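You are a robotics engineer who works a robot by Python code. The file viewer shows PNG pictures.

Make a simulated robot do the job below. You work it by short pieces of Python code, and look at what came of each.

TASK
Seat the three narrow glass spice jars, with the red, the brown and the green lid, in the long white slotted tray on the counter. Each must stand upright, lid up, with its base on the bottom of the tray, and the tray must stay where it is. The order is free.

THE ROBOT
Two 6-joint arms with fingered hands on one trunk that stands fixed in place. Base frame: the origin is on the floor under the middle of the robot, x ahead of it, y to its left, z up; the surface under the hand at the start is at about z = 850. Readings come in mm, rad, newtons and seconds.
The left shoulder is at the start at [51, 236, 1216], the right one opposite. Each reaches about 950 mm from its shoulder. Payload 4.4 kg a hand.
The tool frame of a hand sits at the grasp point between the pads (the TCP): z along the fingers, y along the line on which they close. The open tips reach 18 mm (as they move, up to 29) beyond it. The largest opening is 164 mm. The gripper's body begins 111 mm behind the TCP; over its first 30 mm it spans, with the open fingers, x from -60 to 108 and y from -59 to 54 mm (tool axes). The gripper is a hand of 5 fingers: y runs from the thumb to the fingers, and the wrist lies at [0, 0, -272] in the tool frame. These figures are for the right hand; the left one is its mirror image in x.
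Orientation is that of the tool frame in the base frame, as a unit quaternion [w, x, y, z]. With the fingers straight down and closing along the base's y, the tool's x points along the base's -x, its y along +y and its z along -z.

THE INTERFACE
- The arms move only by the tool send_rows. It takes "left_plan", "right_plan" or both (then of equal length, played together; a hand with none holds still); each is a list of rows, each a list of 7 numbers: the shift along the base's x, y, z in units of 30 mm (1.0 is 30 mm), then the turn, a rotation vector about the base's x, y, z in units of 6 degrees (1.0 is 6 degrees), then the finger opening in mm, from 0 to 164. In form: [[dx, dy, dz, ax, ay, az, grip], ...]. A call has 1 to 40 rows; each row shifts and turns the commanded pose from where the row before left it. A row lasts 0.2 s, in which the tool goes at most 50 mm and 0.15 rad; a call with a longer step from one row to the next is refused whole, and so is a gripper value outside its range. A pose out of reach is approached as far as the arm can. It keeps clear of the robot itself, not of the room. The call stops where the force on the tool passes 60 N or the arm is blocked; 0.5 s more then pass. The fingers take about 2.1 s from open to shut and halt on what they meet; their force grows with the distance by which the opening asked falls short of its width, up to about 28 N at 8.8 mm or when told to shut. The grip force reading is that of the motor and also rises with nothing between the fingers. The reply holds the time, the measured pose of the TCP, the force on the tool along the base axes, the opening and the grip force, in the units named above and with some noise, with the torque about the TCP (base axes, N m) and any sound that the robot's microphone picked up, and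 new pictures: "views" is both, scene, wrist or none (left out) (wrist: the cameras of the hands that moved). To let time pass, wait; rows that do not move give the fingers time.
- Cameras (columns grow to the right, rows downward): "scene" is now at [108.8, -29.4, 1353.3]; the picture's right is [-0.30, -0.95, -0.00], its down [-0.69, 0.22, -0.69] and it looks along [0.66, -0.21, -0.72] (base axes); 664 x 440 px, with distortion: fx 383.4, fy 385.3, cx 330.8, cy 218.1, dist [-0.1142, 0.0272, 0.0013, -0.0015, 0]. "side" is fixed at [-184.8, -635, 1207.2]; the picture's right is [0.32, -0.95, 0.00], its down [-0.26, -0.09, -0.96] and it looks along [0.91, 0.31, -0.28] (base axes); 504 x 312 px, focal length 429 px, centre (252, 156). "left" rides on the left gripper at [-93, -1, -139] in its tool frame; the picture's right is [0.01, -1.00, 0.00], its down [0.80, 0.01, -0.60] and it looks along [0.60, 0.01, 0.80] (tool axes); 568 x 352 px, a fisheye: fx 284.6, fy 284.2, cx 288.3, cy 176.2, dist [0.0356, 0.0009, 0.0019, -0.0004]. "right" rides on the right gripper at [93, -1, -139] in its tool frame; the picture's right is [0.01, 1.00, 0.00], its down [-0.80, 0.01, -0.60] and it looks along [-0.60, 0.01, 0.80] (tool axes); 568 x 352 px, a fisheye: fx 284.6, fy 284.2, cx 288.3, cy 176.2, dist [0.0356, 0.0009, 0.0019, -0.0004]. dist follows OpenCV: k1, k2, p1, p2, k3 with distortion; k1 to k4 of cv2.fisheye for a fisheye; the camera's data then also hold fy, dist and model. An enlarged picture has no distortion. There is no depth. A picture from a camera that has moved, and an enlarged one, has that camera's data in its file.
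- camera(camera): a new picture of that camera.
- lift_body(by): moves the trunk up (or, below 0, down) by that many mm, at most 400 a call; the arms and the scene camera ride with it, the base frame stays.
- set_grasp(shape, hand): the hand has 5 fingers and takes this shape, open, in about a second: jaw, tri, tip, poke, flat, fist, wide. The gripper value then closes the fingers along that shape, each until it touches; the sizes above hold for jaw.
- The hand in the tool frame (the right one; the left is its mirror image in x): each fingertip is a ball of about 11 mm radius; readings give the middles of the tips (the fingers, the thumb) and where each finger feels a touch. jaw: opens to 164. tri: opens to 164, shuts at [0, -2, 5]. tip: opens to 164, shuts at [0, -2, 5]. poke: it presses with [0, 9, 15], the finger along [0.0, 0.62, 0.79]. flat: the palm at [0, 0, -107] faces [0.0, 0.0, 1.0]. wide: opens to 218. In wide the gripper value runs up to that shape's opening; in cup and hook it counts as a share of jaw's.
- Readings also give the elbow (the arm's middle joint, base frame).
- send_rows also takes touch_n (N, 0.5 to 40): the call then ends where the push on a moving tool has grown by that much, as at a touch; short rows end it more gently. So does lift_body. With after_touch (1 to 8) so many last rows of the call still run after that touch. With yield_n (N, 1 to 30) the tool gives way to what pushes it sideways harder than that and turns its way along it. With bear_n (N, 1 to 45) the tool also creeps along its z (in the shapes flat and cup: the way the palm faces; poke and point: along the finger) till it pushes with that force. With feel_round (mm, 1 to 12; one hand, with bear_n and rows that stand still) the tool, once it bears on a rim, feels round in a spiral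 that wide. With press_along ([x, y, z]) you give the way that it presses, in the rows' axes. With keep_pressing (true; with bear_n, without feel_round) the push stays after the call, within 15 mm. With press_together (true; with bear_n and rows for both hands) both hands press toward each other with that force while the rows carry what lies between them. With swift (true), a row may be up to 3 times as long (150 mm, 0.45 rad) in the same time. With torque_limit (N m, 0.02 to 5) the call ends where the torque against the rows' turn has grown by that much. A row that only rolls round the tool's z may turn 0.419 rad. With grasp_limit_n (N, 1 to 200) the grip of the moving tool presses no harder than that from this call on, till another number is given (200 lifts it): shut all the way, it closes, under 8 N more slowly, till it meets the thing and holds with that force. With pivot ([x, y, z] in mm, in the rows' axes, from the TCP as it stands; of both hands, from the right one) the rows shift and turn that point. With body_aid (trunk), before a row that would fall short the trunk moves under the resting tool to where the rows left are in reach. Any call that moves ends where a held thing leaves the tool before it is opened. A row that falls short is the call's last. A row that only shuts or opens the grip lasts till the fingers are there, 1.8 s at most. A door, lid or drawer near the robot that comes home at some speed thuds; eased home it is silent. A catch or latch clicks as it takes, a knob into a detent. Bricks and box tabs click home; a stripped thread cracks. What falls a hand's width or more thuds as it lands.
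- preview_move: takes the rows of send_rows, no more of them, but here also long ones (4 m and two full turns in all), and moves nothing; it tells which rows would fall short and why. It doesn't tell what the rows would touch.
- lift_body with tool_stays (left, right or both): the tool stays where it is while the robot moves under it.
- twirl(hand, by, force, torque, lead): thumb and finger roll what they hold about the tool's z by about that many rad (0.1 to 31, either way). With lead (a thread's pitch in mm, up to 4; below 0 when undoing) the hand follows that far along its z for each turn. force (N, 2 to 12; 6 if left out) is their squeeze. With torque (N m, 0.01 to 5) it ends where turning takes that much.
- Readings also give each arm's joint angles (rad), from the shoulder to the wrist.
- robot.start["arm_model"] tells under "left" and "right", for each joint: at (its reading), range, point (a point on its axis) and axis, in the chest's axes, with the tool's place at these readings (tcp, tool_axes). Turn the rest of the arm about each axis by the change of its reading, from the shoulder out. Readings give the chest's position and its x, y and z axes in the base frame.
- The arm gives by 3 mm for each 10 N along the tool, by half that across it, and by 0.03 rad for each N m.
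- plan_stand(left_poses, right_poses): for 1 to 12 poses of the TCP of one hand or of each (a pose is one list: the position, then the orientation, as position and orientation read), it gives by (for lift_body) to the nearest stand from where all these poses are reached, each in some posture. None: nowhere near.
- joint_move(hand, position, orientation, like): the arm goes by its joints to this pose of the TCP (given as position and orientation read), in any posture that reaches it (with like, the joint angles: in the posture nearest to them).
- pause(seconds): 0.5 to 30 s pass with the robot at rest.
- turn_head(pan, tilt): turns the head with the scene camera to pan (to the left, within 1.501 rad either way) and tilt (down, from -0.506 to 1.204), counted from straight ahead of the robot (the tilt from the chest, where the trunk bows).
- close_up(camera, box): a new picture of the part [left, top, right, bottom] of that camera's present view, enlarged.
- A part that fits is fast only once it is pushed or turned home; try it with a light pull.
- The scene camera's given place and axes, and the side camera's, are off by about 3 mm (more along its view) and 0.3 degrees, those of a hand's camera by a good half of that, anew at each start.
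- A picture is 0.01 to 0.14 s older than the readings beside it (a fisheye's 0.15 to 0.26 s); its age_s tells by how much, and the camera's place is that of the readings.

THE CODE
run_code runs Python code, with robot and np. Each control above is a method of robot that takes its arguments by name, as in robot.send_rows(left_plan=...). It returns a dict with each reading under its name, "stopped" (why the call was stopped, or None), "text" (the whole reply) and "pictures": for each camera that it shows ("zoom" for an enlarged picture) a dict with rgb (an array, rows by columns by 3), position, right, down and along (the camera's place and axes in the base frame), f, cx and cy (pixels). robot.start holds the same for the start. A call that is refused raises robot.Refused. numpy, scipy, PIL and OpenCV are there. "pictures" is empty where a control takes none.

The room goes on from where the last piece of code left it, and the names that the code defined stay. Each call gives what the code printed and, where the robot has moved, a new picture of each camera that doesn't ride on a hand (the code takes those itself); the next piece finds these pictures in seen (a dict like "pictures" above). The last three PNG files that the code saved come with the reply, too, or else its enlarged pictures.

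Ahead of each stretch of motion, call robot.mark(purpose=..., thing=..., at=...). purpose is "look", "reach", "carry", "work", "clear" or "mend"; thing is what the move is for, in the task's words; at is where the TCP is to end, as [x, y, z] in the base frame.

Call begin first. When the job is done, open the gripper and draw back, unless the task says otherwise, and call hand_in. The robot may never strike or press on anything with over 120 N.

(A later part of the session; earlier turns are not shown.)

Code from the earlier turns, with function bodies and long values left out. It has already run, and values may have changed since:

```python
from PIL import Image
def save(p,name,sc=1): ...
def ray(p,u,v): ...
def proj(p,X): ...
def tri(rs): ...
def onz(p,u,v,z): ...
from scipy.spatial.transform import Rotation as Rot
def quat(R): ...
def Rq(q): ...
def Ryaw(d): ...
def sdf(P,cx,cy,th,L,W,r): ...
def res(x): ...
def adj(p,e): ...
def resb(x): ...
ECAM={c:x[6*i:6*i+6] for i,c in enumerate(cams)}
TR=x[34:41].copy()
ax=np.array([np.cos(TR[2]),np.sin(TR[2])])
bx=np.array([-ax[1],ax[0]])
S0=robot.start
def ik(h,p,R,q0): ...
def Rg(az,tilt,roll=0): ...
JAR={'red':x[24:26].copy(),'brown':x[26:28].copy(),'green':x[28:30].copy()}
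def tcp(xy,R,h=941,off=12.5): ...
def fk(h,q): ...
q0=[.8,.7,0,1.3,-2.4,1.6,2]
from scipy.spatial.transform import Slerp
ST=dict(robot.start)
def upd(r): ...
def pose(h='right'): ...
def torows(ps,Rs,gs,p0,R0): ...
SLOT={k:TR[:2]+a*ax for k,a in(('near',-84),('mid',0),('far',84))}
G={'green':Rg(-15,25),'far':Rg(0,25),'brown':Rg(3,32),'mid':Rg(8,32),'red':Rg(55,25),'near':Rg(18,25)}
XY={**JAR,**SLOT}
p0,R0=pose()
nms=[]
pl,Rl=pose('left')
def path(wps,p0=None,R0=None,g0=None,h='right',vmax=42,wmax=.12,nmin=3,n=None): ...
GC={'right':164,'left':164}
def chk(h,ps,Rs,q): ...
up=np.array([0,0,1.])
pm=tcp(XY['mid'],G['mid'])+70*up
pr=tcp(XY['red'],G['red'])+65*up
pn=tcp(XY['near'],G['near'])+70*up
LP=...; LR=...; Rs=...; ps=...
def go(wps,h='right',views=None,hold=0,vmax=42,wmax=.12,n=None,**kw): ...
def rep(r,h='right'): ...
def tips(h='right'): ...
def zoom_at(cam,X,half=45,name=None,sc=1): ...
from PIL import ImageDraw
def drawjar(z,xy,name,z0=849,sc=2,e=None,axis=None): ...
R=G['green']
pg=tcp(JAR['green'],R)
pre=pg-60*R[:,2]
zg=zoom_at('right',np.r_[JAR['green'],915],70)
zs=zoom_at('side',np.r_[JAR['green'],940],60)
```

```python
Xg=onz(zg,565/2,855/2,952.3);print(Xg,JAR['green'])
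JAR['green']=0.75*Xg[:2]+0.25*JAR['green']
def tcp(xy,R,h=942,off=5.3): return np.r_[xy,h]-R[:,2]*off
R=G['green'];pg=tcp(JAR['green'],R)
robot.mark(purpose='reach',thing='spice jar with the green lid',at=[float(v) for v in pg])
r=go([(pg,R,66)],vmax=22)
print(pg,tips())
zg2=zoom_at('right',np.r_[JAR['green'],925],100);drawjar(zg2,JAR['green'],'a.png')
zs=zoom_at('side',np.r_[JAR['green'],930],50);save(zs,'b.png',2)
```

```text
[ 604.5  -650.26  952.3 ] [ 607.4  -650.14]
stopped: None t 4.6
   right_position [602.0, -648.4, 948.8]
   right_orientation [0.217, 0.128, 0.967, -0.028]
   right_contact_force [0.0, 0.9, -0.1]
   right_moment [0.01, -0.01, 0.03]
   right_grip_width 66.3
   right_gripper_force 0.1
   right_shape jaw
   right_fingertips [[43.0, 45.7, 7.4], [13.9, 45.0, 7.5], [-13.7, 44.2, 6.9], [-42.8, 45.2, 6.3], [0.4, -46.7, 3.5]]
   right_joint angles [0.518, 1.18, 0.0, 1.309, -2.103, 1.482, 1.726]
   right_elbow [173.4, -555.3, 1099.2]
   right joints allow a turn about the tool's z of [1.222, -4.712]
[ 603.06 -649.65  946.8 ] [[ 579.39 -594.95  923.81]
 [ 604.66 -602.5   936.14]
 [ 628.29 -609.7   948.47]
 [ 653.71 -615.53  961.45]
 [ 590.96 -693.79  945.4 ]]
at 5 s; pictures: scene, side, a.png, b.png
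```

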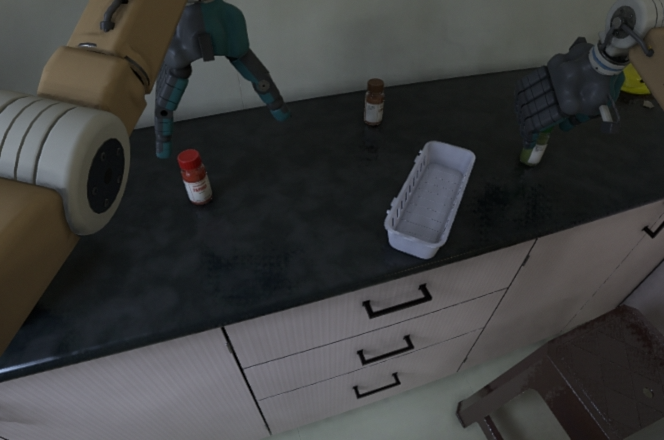

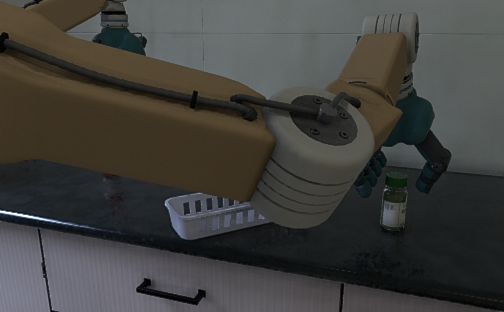

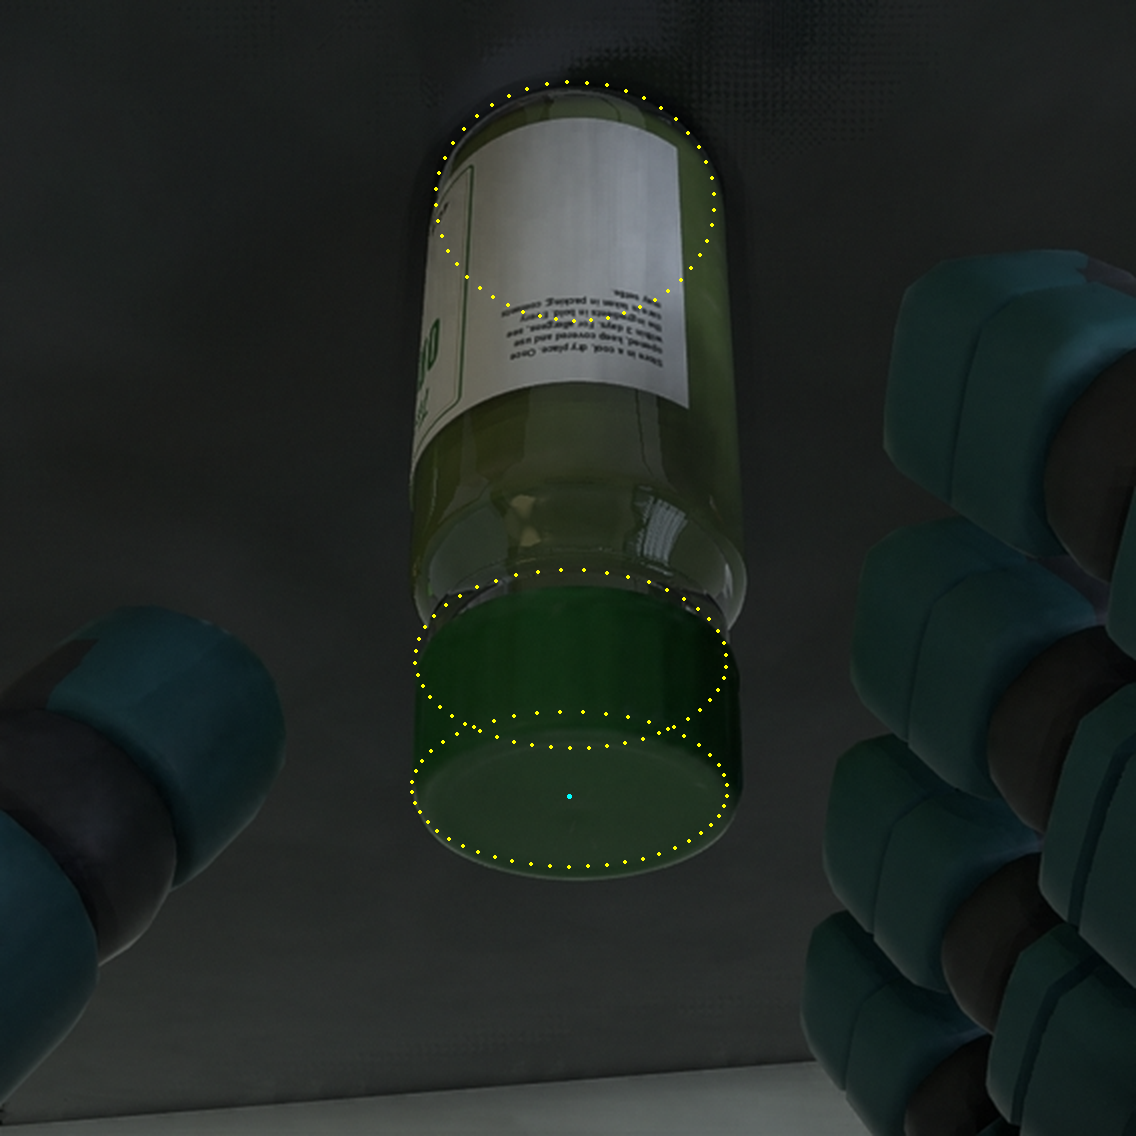

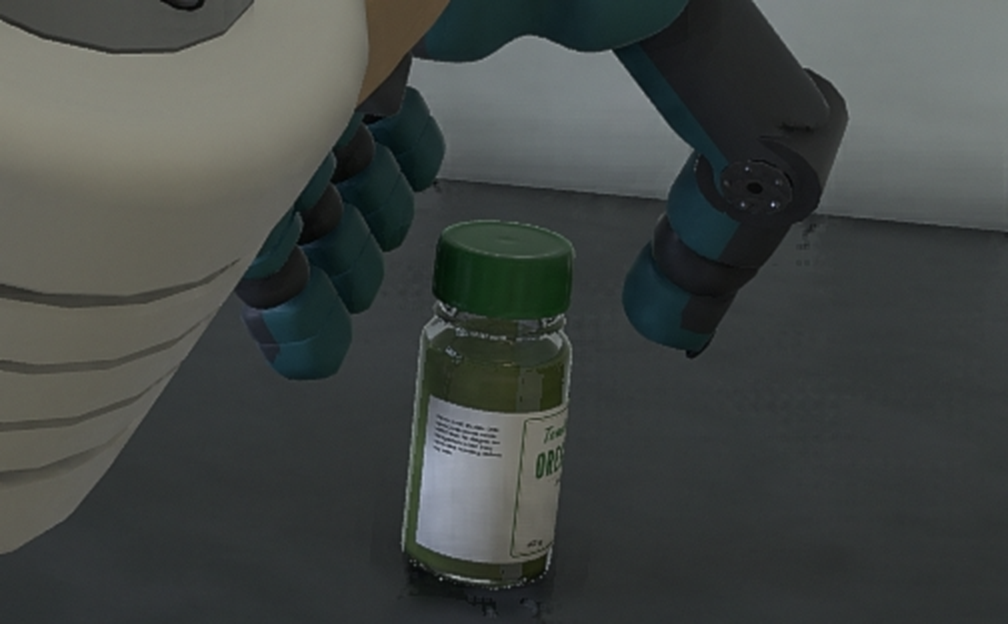

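```python
def grip(g,h='right',**kw):
    r=upd(robot.send_rows(**{h+'_plan':[[0,0,0,0,0,0,g]]},**kw));GC[h]=g;rep(r,h);return r
r=grip(22,grasp_limit_n=16)
print(r['text'])
zg3=zoom_at('right',np.r_[JAR['green'],925],100);drawjar(zg3,JAR['green'],'a.png')
zs=zoom_at('side',np.r_[JAR['green'],930],50);save(zs,'b.png',2)
```

```text
stopped: None t 6.1
   right_position [602.0, -648.6, 947.7]
   right_orientation [0.216, 0.128, 0.968, -0.028]
   right_contact_force [-0.3, 0.1, 0.1]
   right_mean force [0.14, -0.08, -0.11]
   right_moment [-0.01, 0.04, -0.04]
   right_grip_width 31.1
   right_gripper_force 16.0
   right_shape jaw
   right_fingertips [[42.6, 25.0, 7.2], [13.6, 25.6, 6.7], [-14.4, 24.9, 6.8], [-43.4, 25.0, 6.8], [0.2, -29.4, 2.2]]
   right_touch [None, [9.5, 16.7, 7.8], [-11.0, 16.9, 4.3], None, [-0.4, -18.9, 2.1]]
   right_joint angles [0.518, 1.178, 0.0, 1.306, -2.103, 1.484, 1.724]
   right_elbow [173.4, -555.3, 1099.2]
   right joints allow a turn about the tool's z of [1.222, -4.712]
time_s: 6.1
left_position: [665.3, -25.0, 1029.5]
left_orientation: [-0.001, -0.001, 1.0, 0.001]
left_contact_force: [0.3, 1.6, -0.2]
left_mean force: [-0.09, -0.21, 0.07]
left_moment: [0.0, 0.02, 0.01]
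left_grip_width: 163.7
left_gripper_force: 0.1
left_shape: jaw
left_fingertips: [[-43.4, 92.3, 6.4], [-14.6, 92.7, 5.6], [13.6, 93.1, 5.9], [42.4, 93.1, 5.7], [0.0, -96.9, 3.3]]
left_joint angles: [1.525, -0.042, 0.0, 0.67, 0.286, -2.04, 2.07]
left_elbow: [384.8, 116.7, 1182.7]
right_position: [602.0, -648.6, 947.7]
right_orientation: [0.216, 0.128, 0.968, -0.028]
right_contact_force: [-0.3, 0.1, 0.1]
right_mean force: [0.14, -0.08, -0.11]
right_moment: [-0.01, 0.04, -0.04]
right_grip_width: 31.1
right_gripper_force: 16.0
right_shape: jaw
right_fingertips: [[42.6, 25.0, 7.2], [13.6, 25.6, 6.7], [-14.4, 24.9, 6.8], [-43.4, 25.0, 6.8], [0.2, -29.4, 2.2]]
right_touch: [-, [9.5, 16.7, 7.8], [-11.0, 16.9, 4.3], -, [-0.4, -18.9, 2.1]]
right_joint angles: [0.518, 1.178, 0.0, 1.306, -2.103, 1.484, 1.724]
right_elbow: [173.4, -555.3, 1099.2]
right joints allow a turn about the tool's z of: [1.222, -4.712]
trunk travel left (down, up): [-450.0, 292.0]
chest position: [18.5, -5.5, 1196.8]
chest axes: [[0.9991, 0.0002, -0.0423], [0.0, 1.0, 0.0045], [0.0423, -0.0045, 0.9991]]
head pan, tilt: [-0.304, 0.801]
at 6 s; pictures: scene, side, a.png, b.png
```

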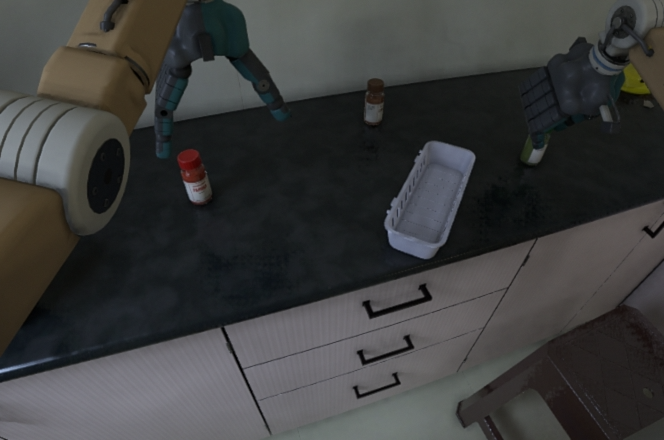

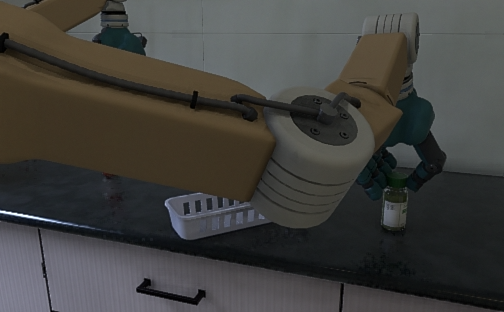

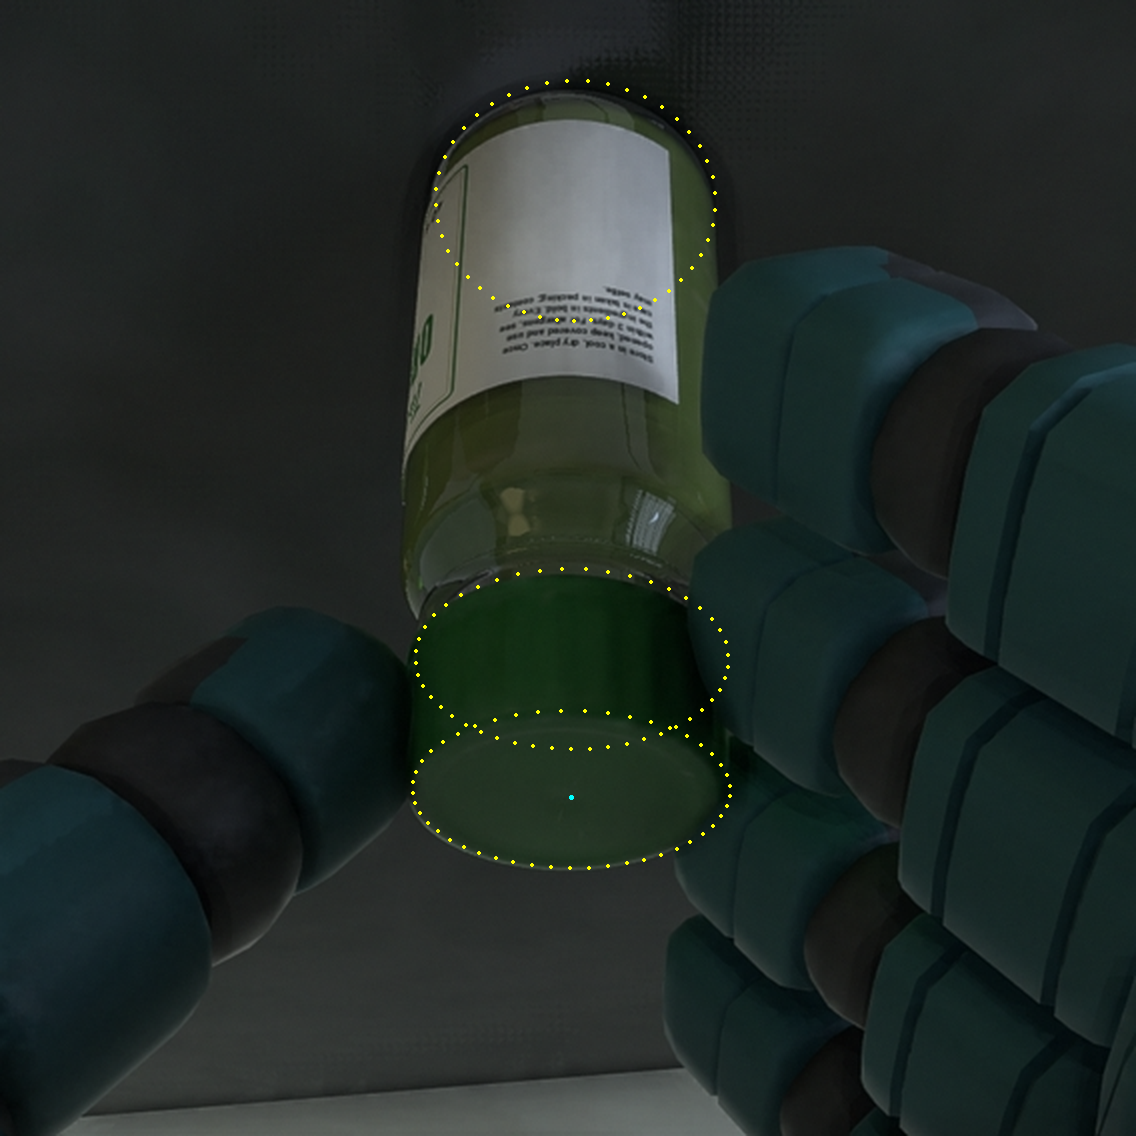

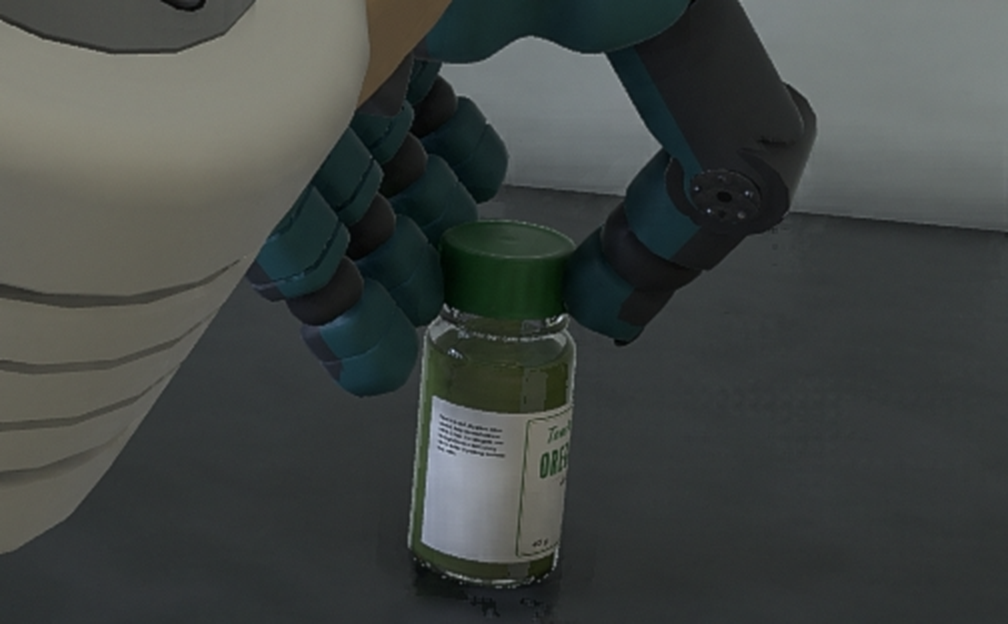

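```python
CMD={'right':pose('right'),'left':pose('left')}
def go(wps,h='right',views=None,hold=0,vmax=42,wmax=.12,n=None,pre=False,**kw):
    p0,R0=CMD[h];ps,Rs,gs=path(wps,p0,R0,h=h,vmax=vmax,wmax=wmax,n=n)
    rows=torows(ps,Rs,gs,p0,R0)+[[0,0,0,0,0,0,float(gs[-1])]]*hold
    t=robot.preview_move(**{h+'_plan':rows})['text']
    if pre or 'every row is in reach' not in t:
        print('NOT SENT',t);return None
    a={h+'_plan':rows,**kw}
    if views:a['views']=views
    r=upd(robot.send_rows(**a));GC[h]=gs[-1];rep(r,h)
    CMD[h]=(ps[-1],Rs[-1]) if not r['stopped'] else pose(h)
    print('   cmd',ps[-1]);return r
def drawtray(z,name,sc=2,e=None,slots=()):
    p=adj(z,e) if e is not None else z
    im=Image.fromarray(z['rgb']).resize((z['rgb'].shape[1]*sc,z['rgb'].shape[0]*sc),Image.LANCZOS);d=ImageDraw.Draw(im)
    L,W,rr=TR[3:6];pts=[]
    for sa,sb_,t0 in((1,1,0),(-1,1,90),(-1,-1,180),(1,-1,270)):
        for t in np.radians(np.linspace(t0,t0+90,6)): pts.append((sa*(L/2-rr)+rr*np.cos(t),sb_*(W/2-rr)+rr*np.sin(t)))
    for a in np.linspace(-110,110,12): pts+=[(a,W/2),(a,-W/2)]
    X=[np.r_[TR[:2]+a*ax+b*bx,TR[6]] for a,b in pts]
    t=np.linspace(0,2*np.pi,24)
    for s in slots: X+=list(np.c_[s[0]+21*np.cos(t),s[1]+21*np.sin(t),np.full(24,852)])
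    for u,v in proj(p,X)*sc: d.ellipse([u-1.5,v-1.5,u+1.5,v+1.5],fill=(255,255,0))
    im.save(name)
pg,Rc=CMD['right'];HG=pg[2]
R=G['far'];pf=tcp(SLOT['far'],R);pf[2]=HG+2
robot.mark(purpose='carry',thing='spice jar with the green lid',at=[float(v) for v in pf])
r=go([(pg+[0,8,50],Rc,22),(np.array([603,-560,HG+84]),Rg(-9,25),22),(pf+[0,0,72],R,22)],hold=2)
zc=zoom_at('right',np.r_[SLOT['far'],930],130);drawtray(zc,'a.png',slots=[SLOT['far']])
zs=zoom_at('scene',np.r_[SLOT['far'],930],70);drawtray(zs,'b.png',e=ECAM['scene'],slots=[SLOT['far']])
```

```text
stopped: None t 9.0
   right_position [605.0, -424.1, 1022.7]
   right_orientation [0.218, 0.0, 0.976, 0.0]
   right_contact_force [-0.6, 0.5, -1.8]
   right_mean force [0.03, 0.05, -1.58]
   right_moment [-0.03, 0.02, 0.01]
   right_grip_width 30.9
   right_gripper_force 15.3
   right_shape jaw
   right_fingertips [[42.6, 25.0, 7.2], [13.6, 25.6, 6.7], [-14.4, 24.9, 6.8], [-43.4, 25.0, 6.8], [0.2, -29.4, 2.2]]
   right_touch [None, [9.9, 17.1, 8.2], [-10.8, 18.2, 4.3], None, [0.3, -18.8, 2.8]]
   right_joint angles [0.681, 0.97, 0.0, 1.78, -2.166, 1.866, 1.936]
   right_elbow [234.9, -507.7, 1070.6]
   right joints allow a turn about the tool's z of [1.047, -4.887]
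   cmd [ 603.66 -424.56 1021.7 ]
at 9 s; pictures: scene, side, a.png, b.png
```

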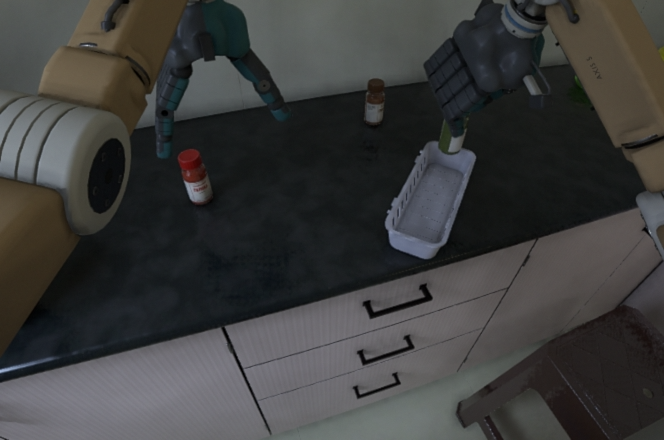

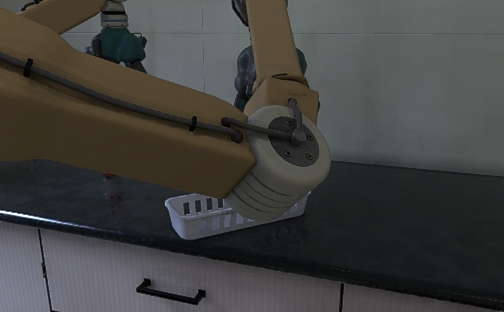

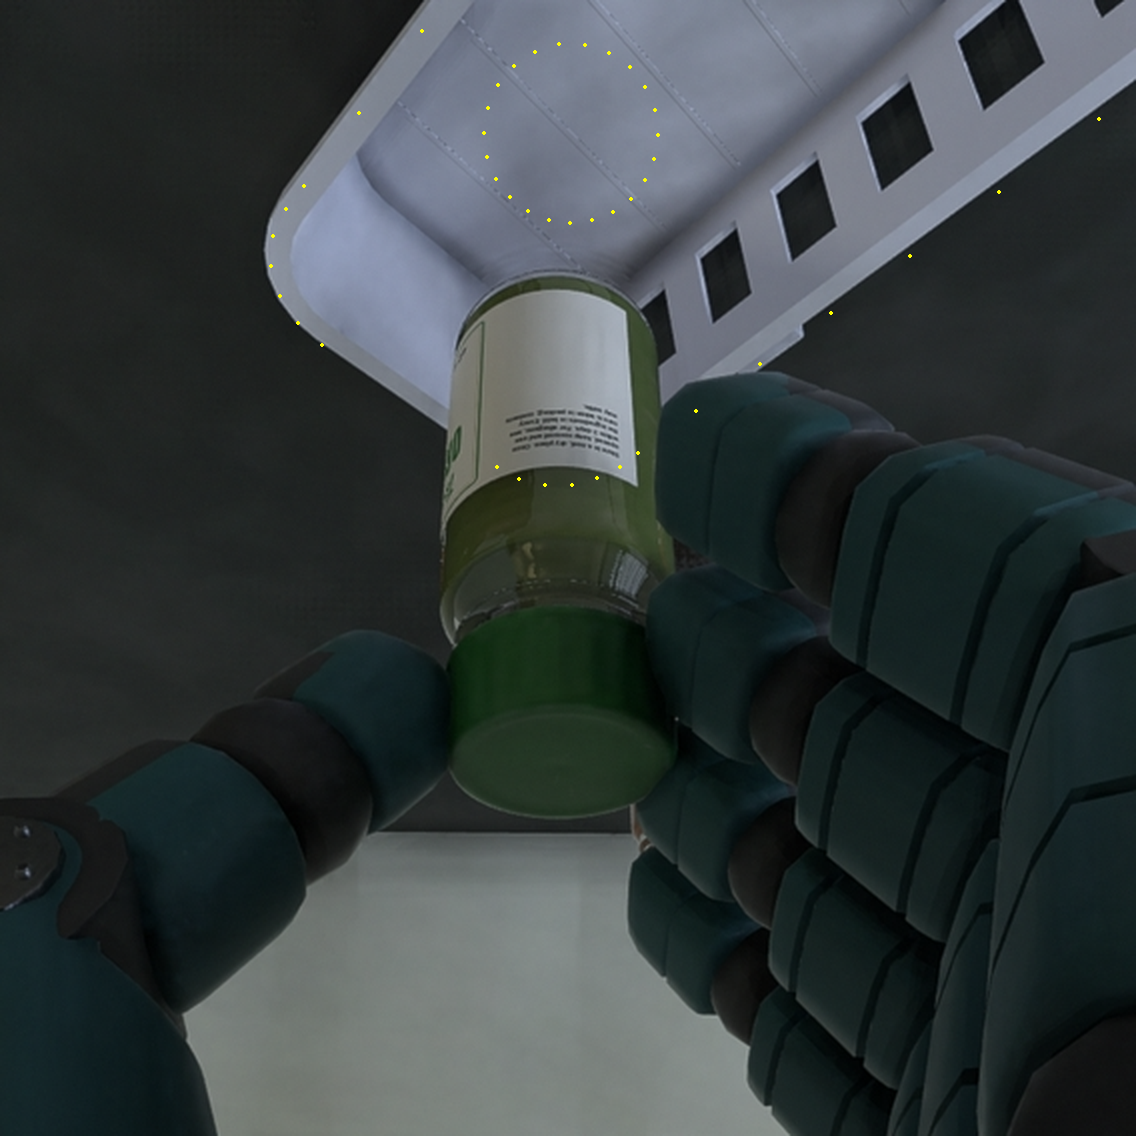

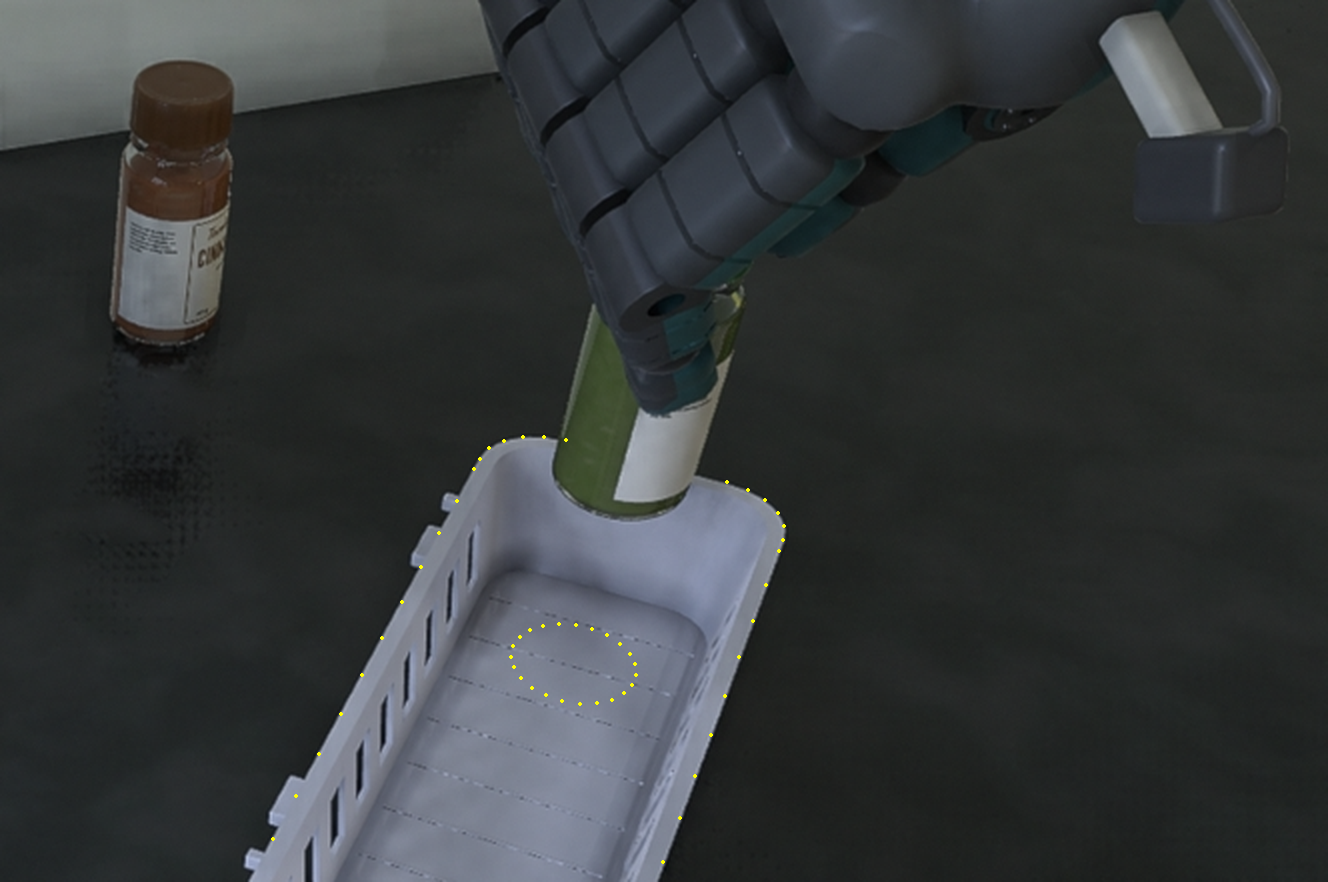

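```python
def setdown(pf,R,g=22):
    r=go([(pf+[0,0,9],R,g)],vmax=22)
    if r is None or r['stopped']: return r
    rows=[[0,0,-2/30,0,0,0,g]]*8
    r=upd(robot.send_rows(right_plan=rows,touch_n=2.5));rep(r);CMD['right']=pose('right')
    return r
r=setdown(pf,R)
zc=zoom_at('right',np.r_[SLOT['far'],915],120);drawtray(zc,'a.png',slots=[SLOT['far']])
zs=zoom_at('scene',np.r_[SLOT['far'],890],50);drawtray(zs,'b.png',e=ECAM['scene'],slots=[SLOT['far']])
```

```text
stopped: None t 10.3
   right_position [604.0, -425.7, 958.6]
   right_orientation [0.218, 0.001, 0.976, -0.001]
   right_contact_force [-0.9, 0.4, -2.5]
   right_moment [0.01, 0.03, -0.01]
   right_grip_width 31.1
   right_gripper_force 16.3
   right_shape jaw
   right_fingertips [[42.6, 25.0, 7.2], [13.6, 25.6, 6.7], [-14.4, 24.9, 6.8], [-43.4, 25.0, 6.8], [0.2, -29.4, 2.2]]
   right_touch [None, [9.6, 17.1, 8.3], [-11.5, 17.8, 4.5], None, [-0.3, -19.0, 1.7]]
   right_joint angles [0.56, 0.909, 0.0, 1.792, -2.25, 1.77, 1.902]
   right_elbow [215.6, -502.9, 1036.2]
   right joints allow a turn about the tool's z of [1.047, -4.887]
   cmd [ 603.66 -424.56  958.7 ]
stopped: stopped in row 6 (right hand): the force on the tool changed by as much as was asked; the commanded pose now lies on the row's line, as far along as the tool got t 12.0
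   right_position [603.6, -425.0, 951.8]
   right_orientation [0.22, 0.0, 0.976, 0.0]
   right_contact_force [0.5, -0.5, 1.4]
   right_moment [-0.01, 0.0, 0.0]
   right_grip_width 31.0
   right_gripper_force 16.4
   right_shape jaw
   right_fingertips [[42.6, 25.0, 7.2], [13.6, 25.6, 6.7], [-14.4, 24.9, 6.8], [-43.4, 25.0, 6.8], [0.2, -29.4, 2.2]]
   right_touch [None, [9.7, 16.5, 7.8], [-10.7, 17.2, 4.1], None, [0.5, -19.0, 2.9]]
   right_joint angles [0.548, 0.901, 0.0, 1.791, -2.262, 1.758, 1.895]
   right_elbow [211.7, -500.9, 1031.3]
   right joints allow a turn about the tool's z of [1.047, -4.887]
at 12 s; pictures: scene, side, a.png, b.png
```

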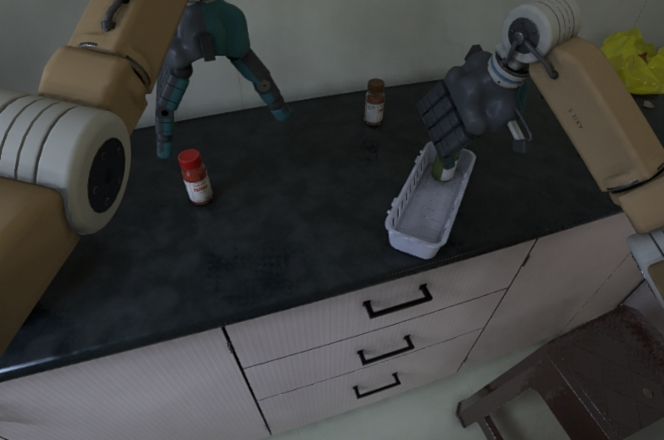

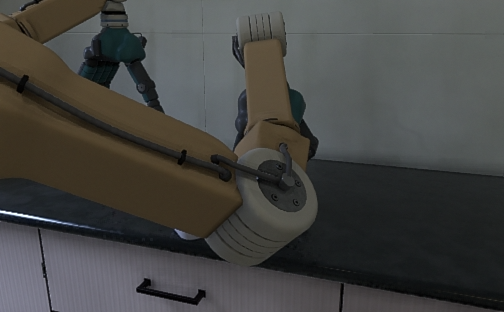

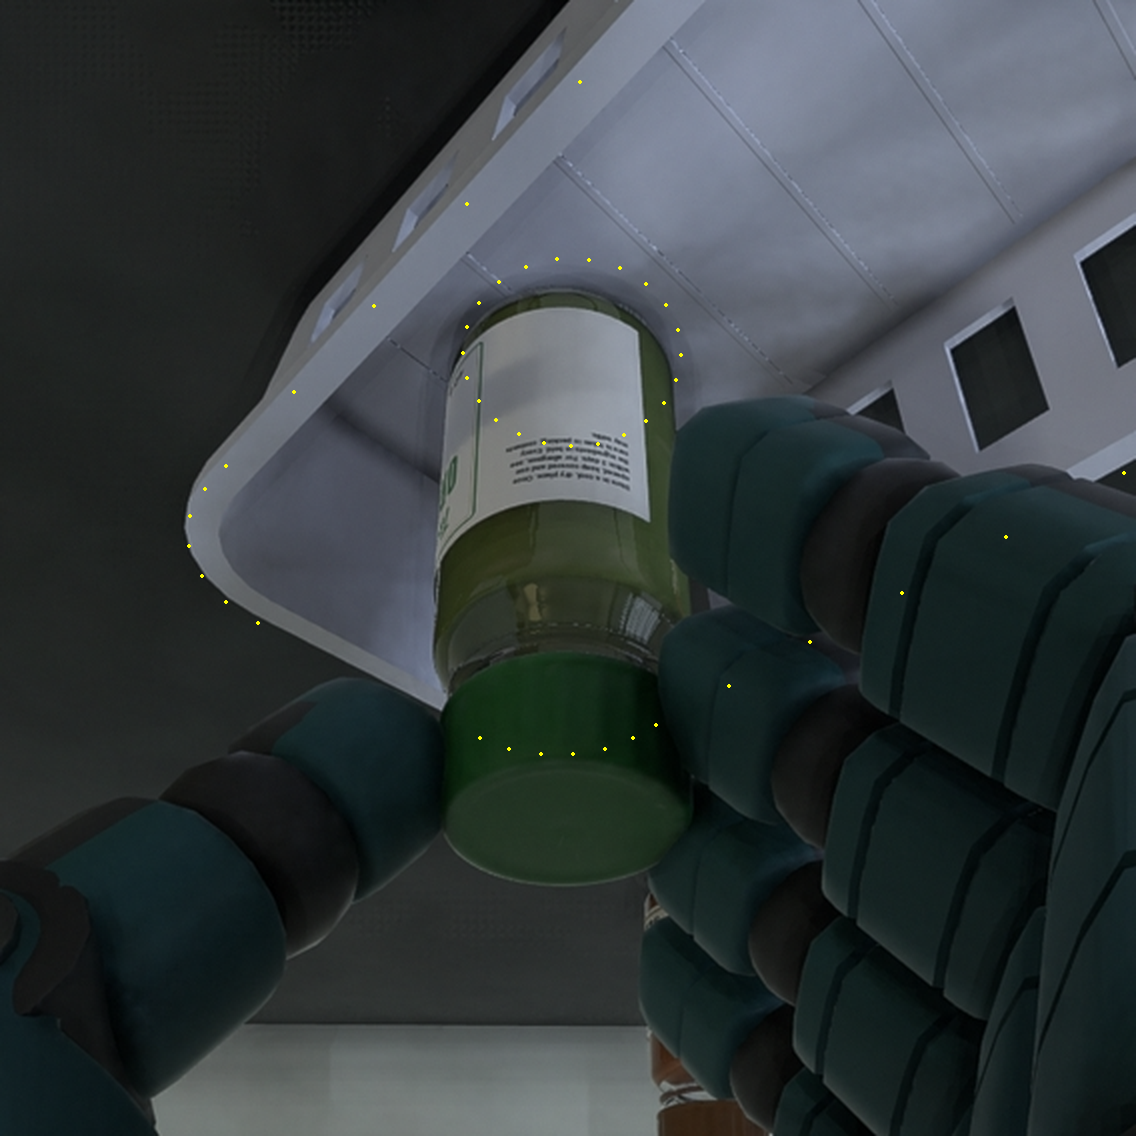

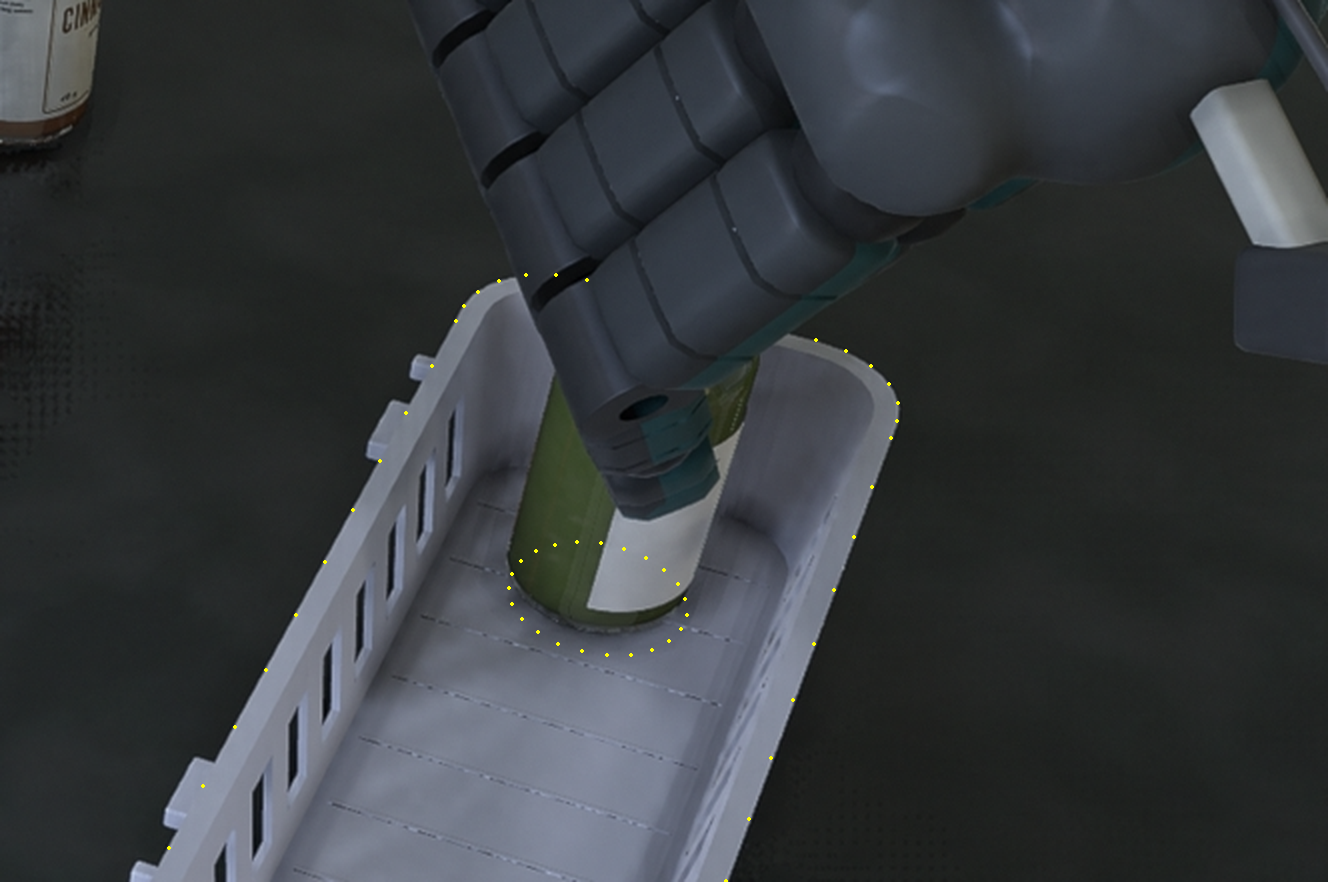

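```python
p,Rc=CMD['right']
robot.mark(purpose='clear',thing='spice jar with the green lid',at=[float(v) for v in p+[0,0,65]])
r=upd(robot.send_rows(right_plan=[[0,0,0,0,0,0,g] for g in(34,42,54,66)]));GC['right']=66;rep(r)
zc=zoom_at('right',np.r_[SLOT['far'],915],120);drawjar(zc,SLOT['far'],'a.png',z0=852)
```

```text
stopped: None t 14.3
   right_position [603.5, -425.1, 951.5]
   right_orientation [0.22, 0.0, 0.976, 0.0]
   right_contact_force [-0.4, 0.4, 0.3]
   right_mean force [0.16, 0.07, 0.44]
   right_moment [0.04, 0.0, -0.02]
   right_grip_width 64.8
   right_gripper_force 0.0
   right_shape jaw
   right_fingertips [[43.0, 43.7, 7.4], [13.8, 43.7, 7.3], [-13.6, 43.8, 7.4], [-42.6, 43.7, 6.4], [-0.1, -47.3, 3.7]]
   right_joint angles [0.548, 0.899, 0.0, 1.791, -2.262, 1.759, 1.895]
   right_elbow [211.7, -500.9, 1031.3]
   right joints allow a turn about the tool's z of [1.047, -4.887]
at 14 s; pictures: scene, side, a.png
```

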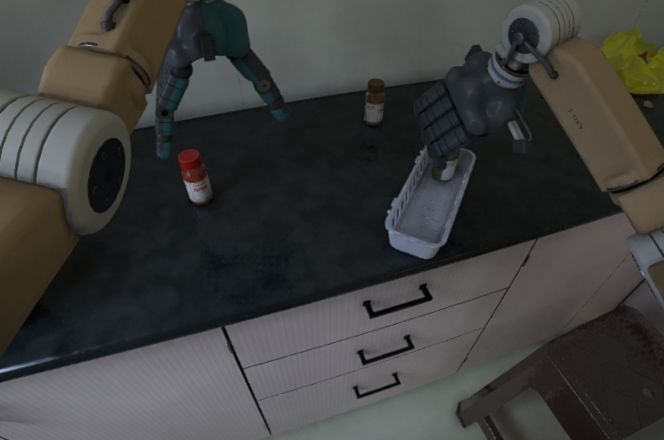

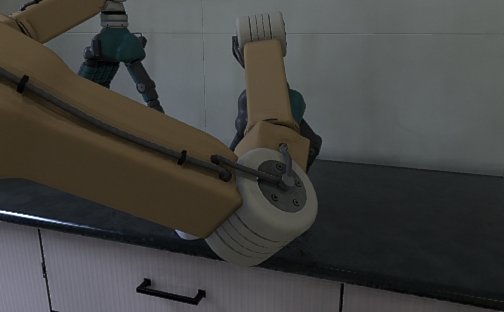

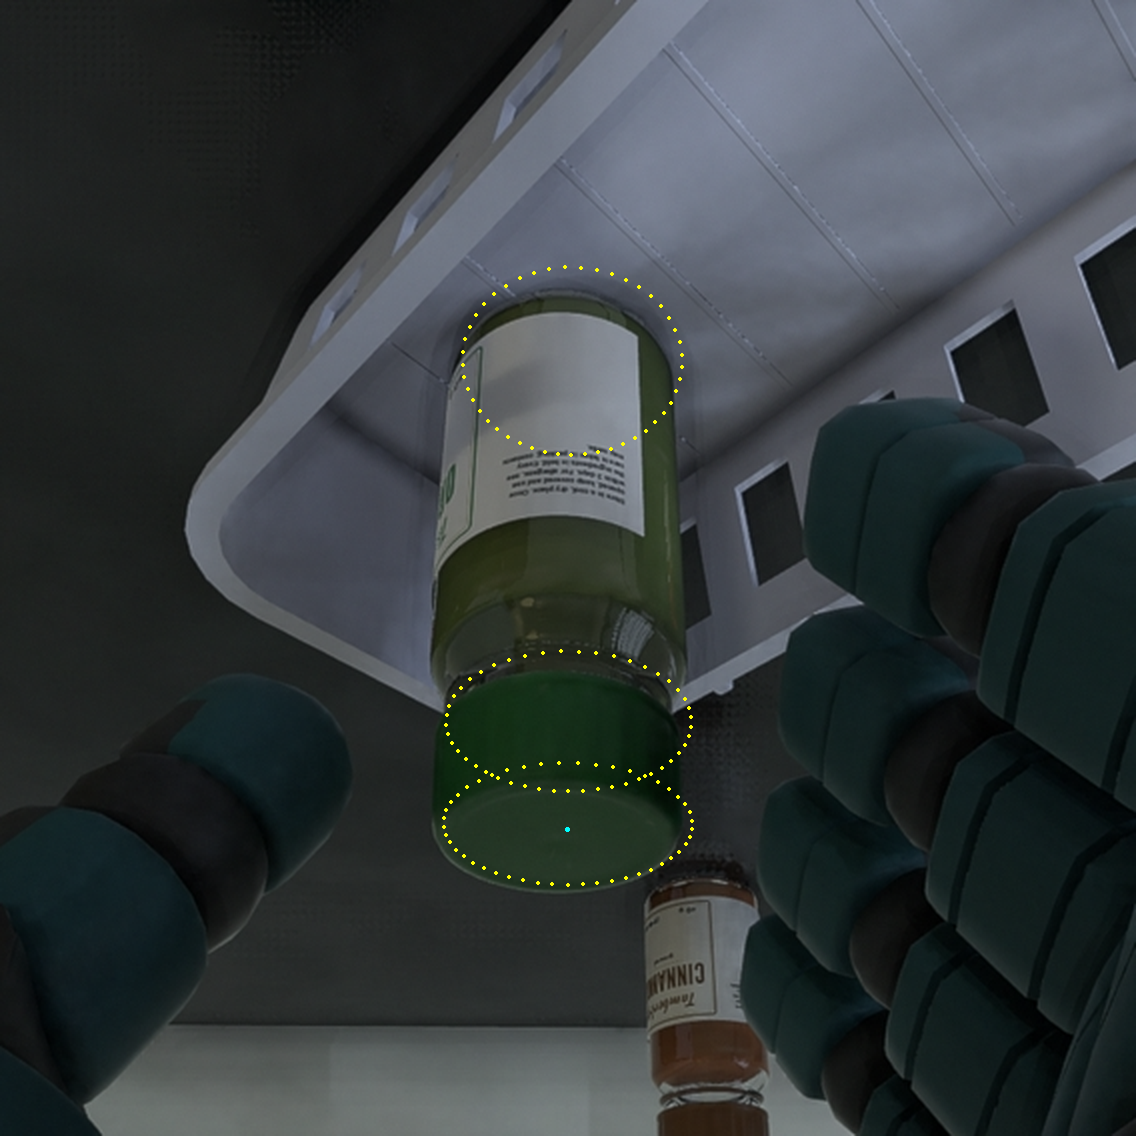

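```python
p,Rc=CMD['right']
G['brown']=Rg(3,31);G['mid']=Rg(8,31)
R=G['brown'];pb=tcp(JAR['brown'],R,h=941.5);pre=pb-55*R[:,2]
robot.mark(purpose='reach',thing='spice jar with the brown lid',at=[float(v) for v in pb])
r=go([(p+[2,0,48],Rc,70),(np.array([690,-406,1020.]),Rg(1,28),74),(pre,R,76)],hold=2)
zb=zoom_at('right',np.r_[JAR['brown'],915],70);drawjar(zb,JAR['brown'],'a.png')
zs=zoom_at('scene',np.r_[SLOT['far'],890],50);drawtray(zs,'b.png',e=ECAM['scene'],slots=[SLOT['far'],SLOT['mid']])
```

```text
stopped: None t 16.8
   right_position [822.8, -375.9, 992.2]
   right_orientation [0.261, -0.027, 0.965, 0.007]
   right_contact_force [-1.2, 0.2, 0.3]
   right_mean force [0.52, -0.01, 0.08]
   right_moment [-0.01, 0.01, -0.01]
   right_grip_width 74.6
   right_gripper_force 0.2
   right_shape jaw
   right_fingertips [[42.3, 48.8, 6.8], [13.7, 49.7, 6.9], [-13.6, 49.1, 6.8], [-43.4, 49.3, 7.4], [-0.1, -51.9, 4.0]]
   right_joint angles [1.145, 0.557, 0.0, 0.876, -2.649, 1.491, 1.496]
   right_elbow [368.2, -356.0, 1115.0]
   right joints allow a turn about the tool's z of [1.396, -4.363]
   cmd [ 822.47 -375.58  993.19]
at 17 s; pictures: scene, side, a.png, b.png
```

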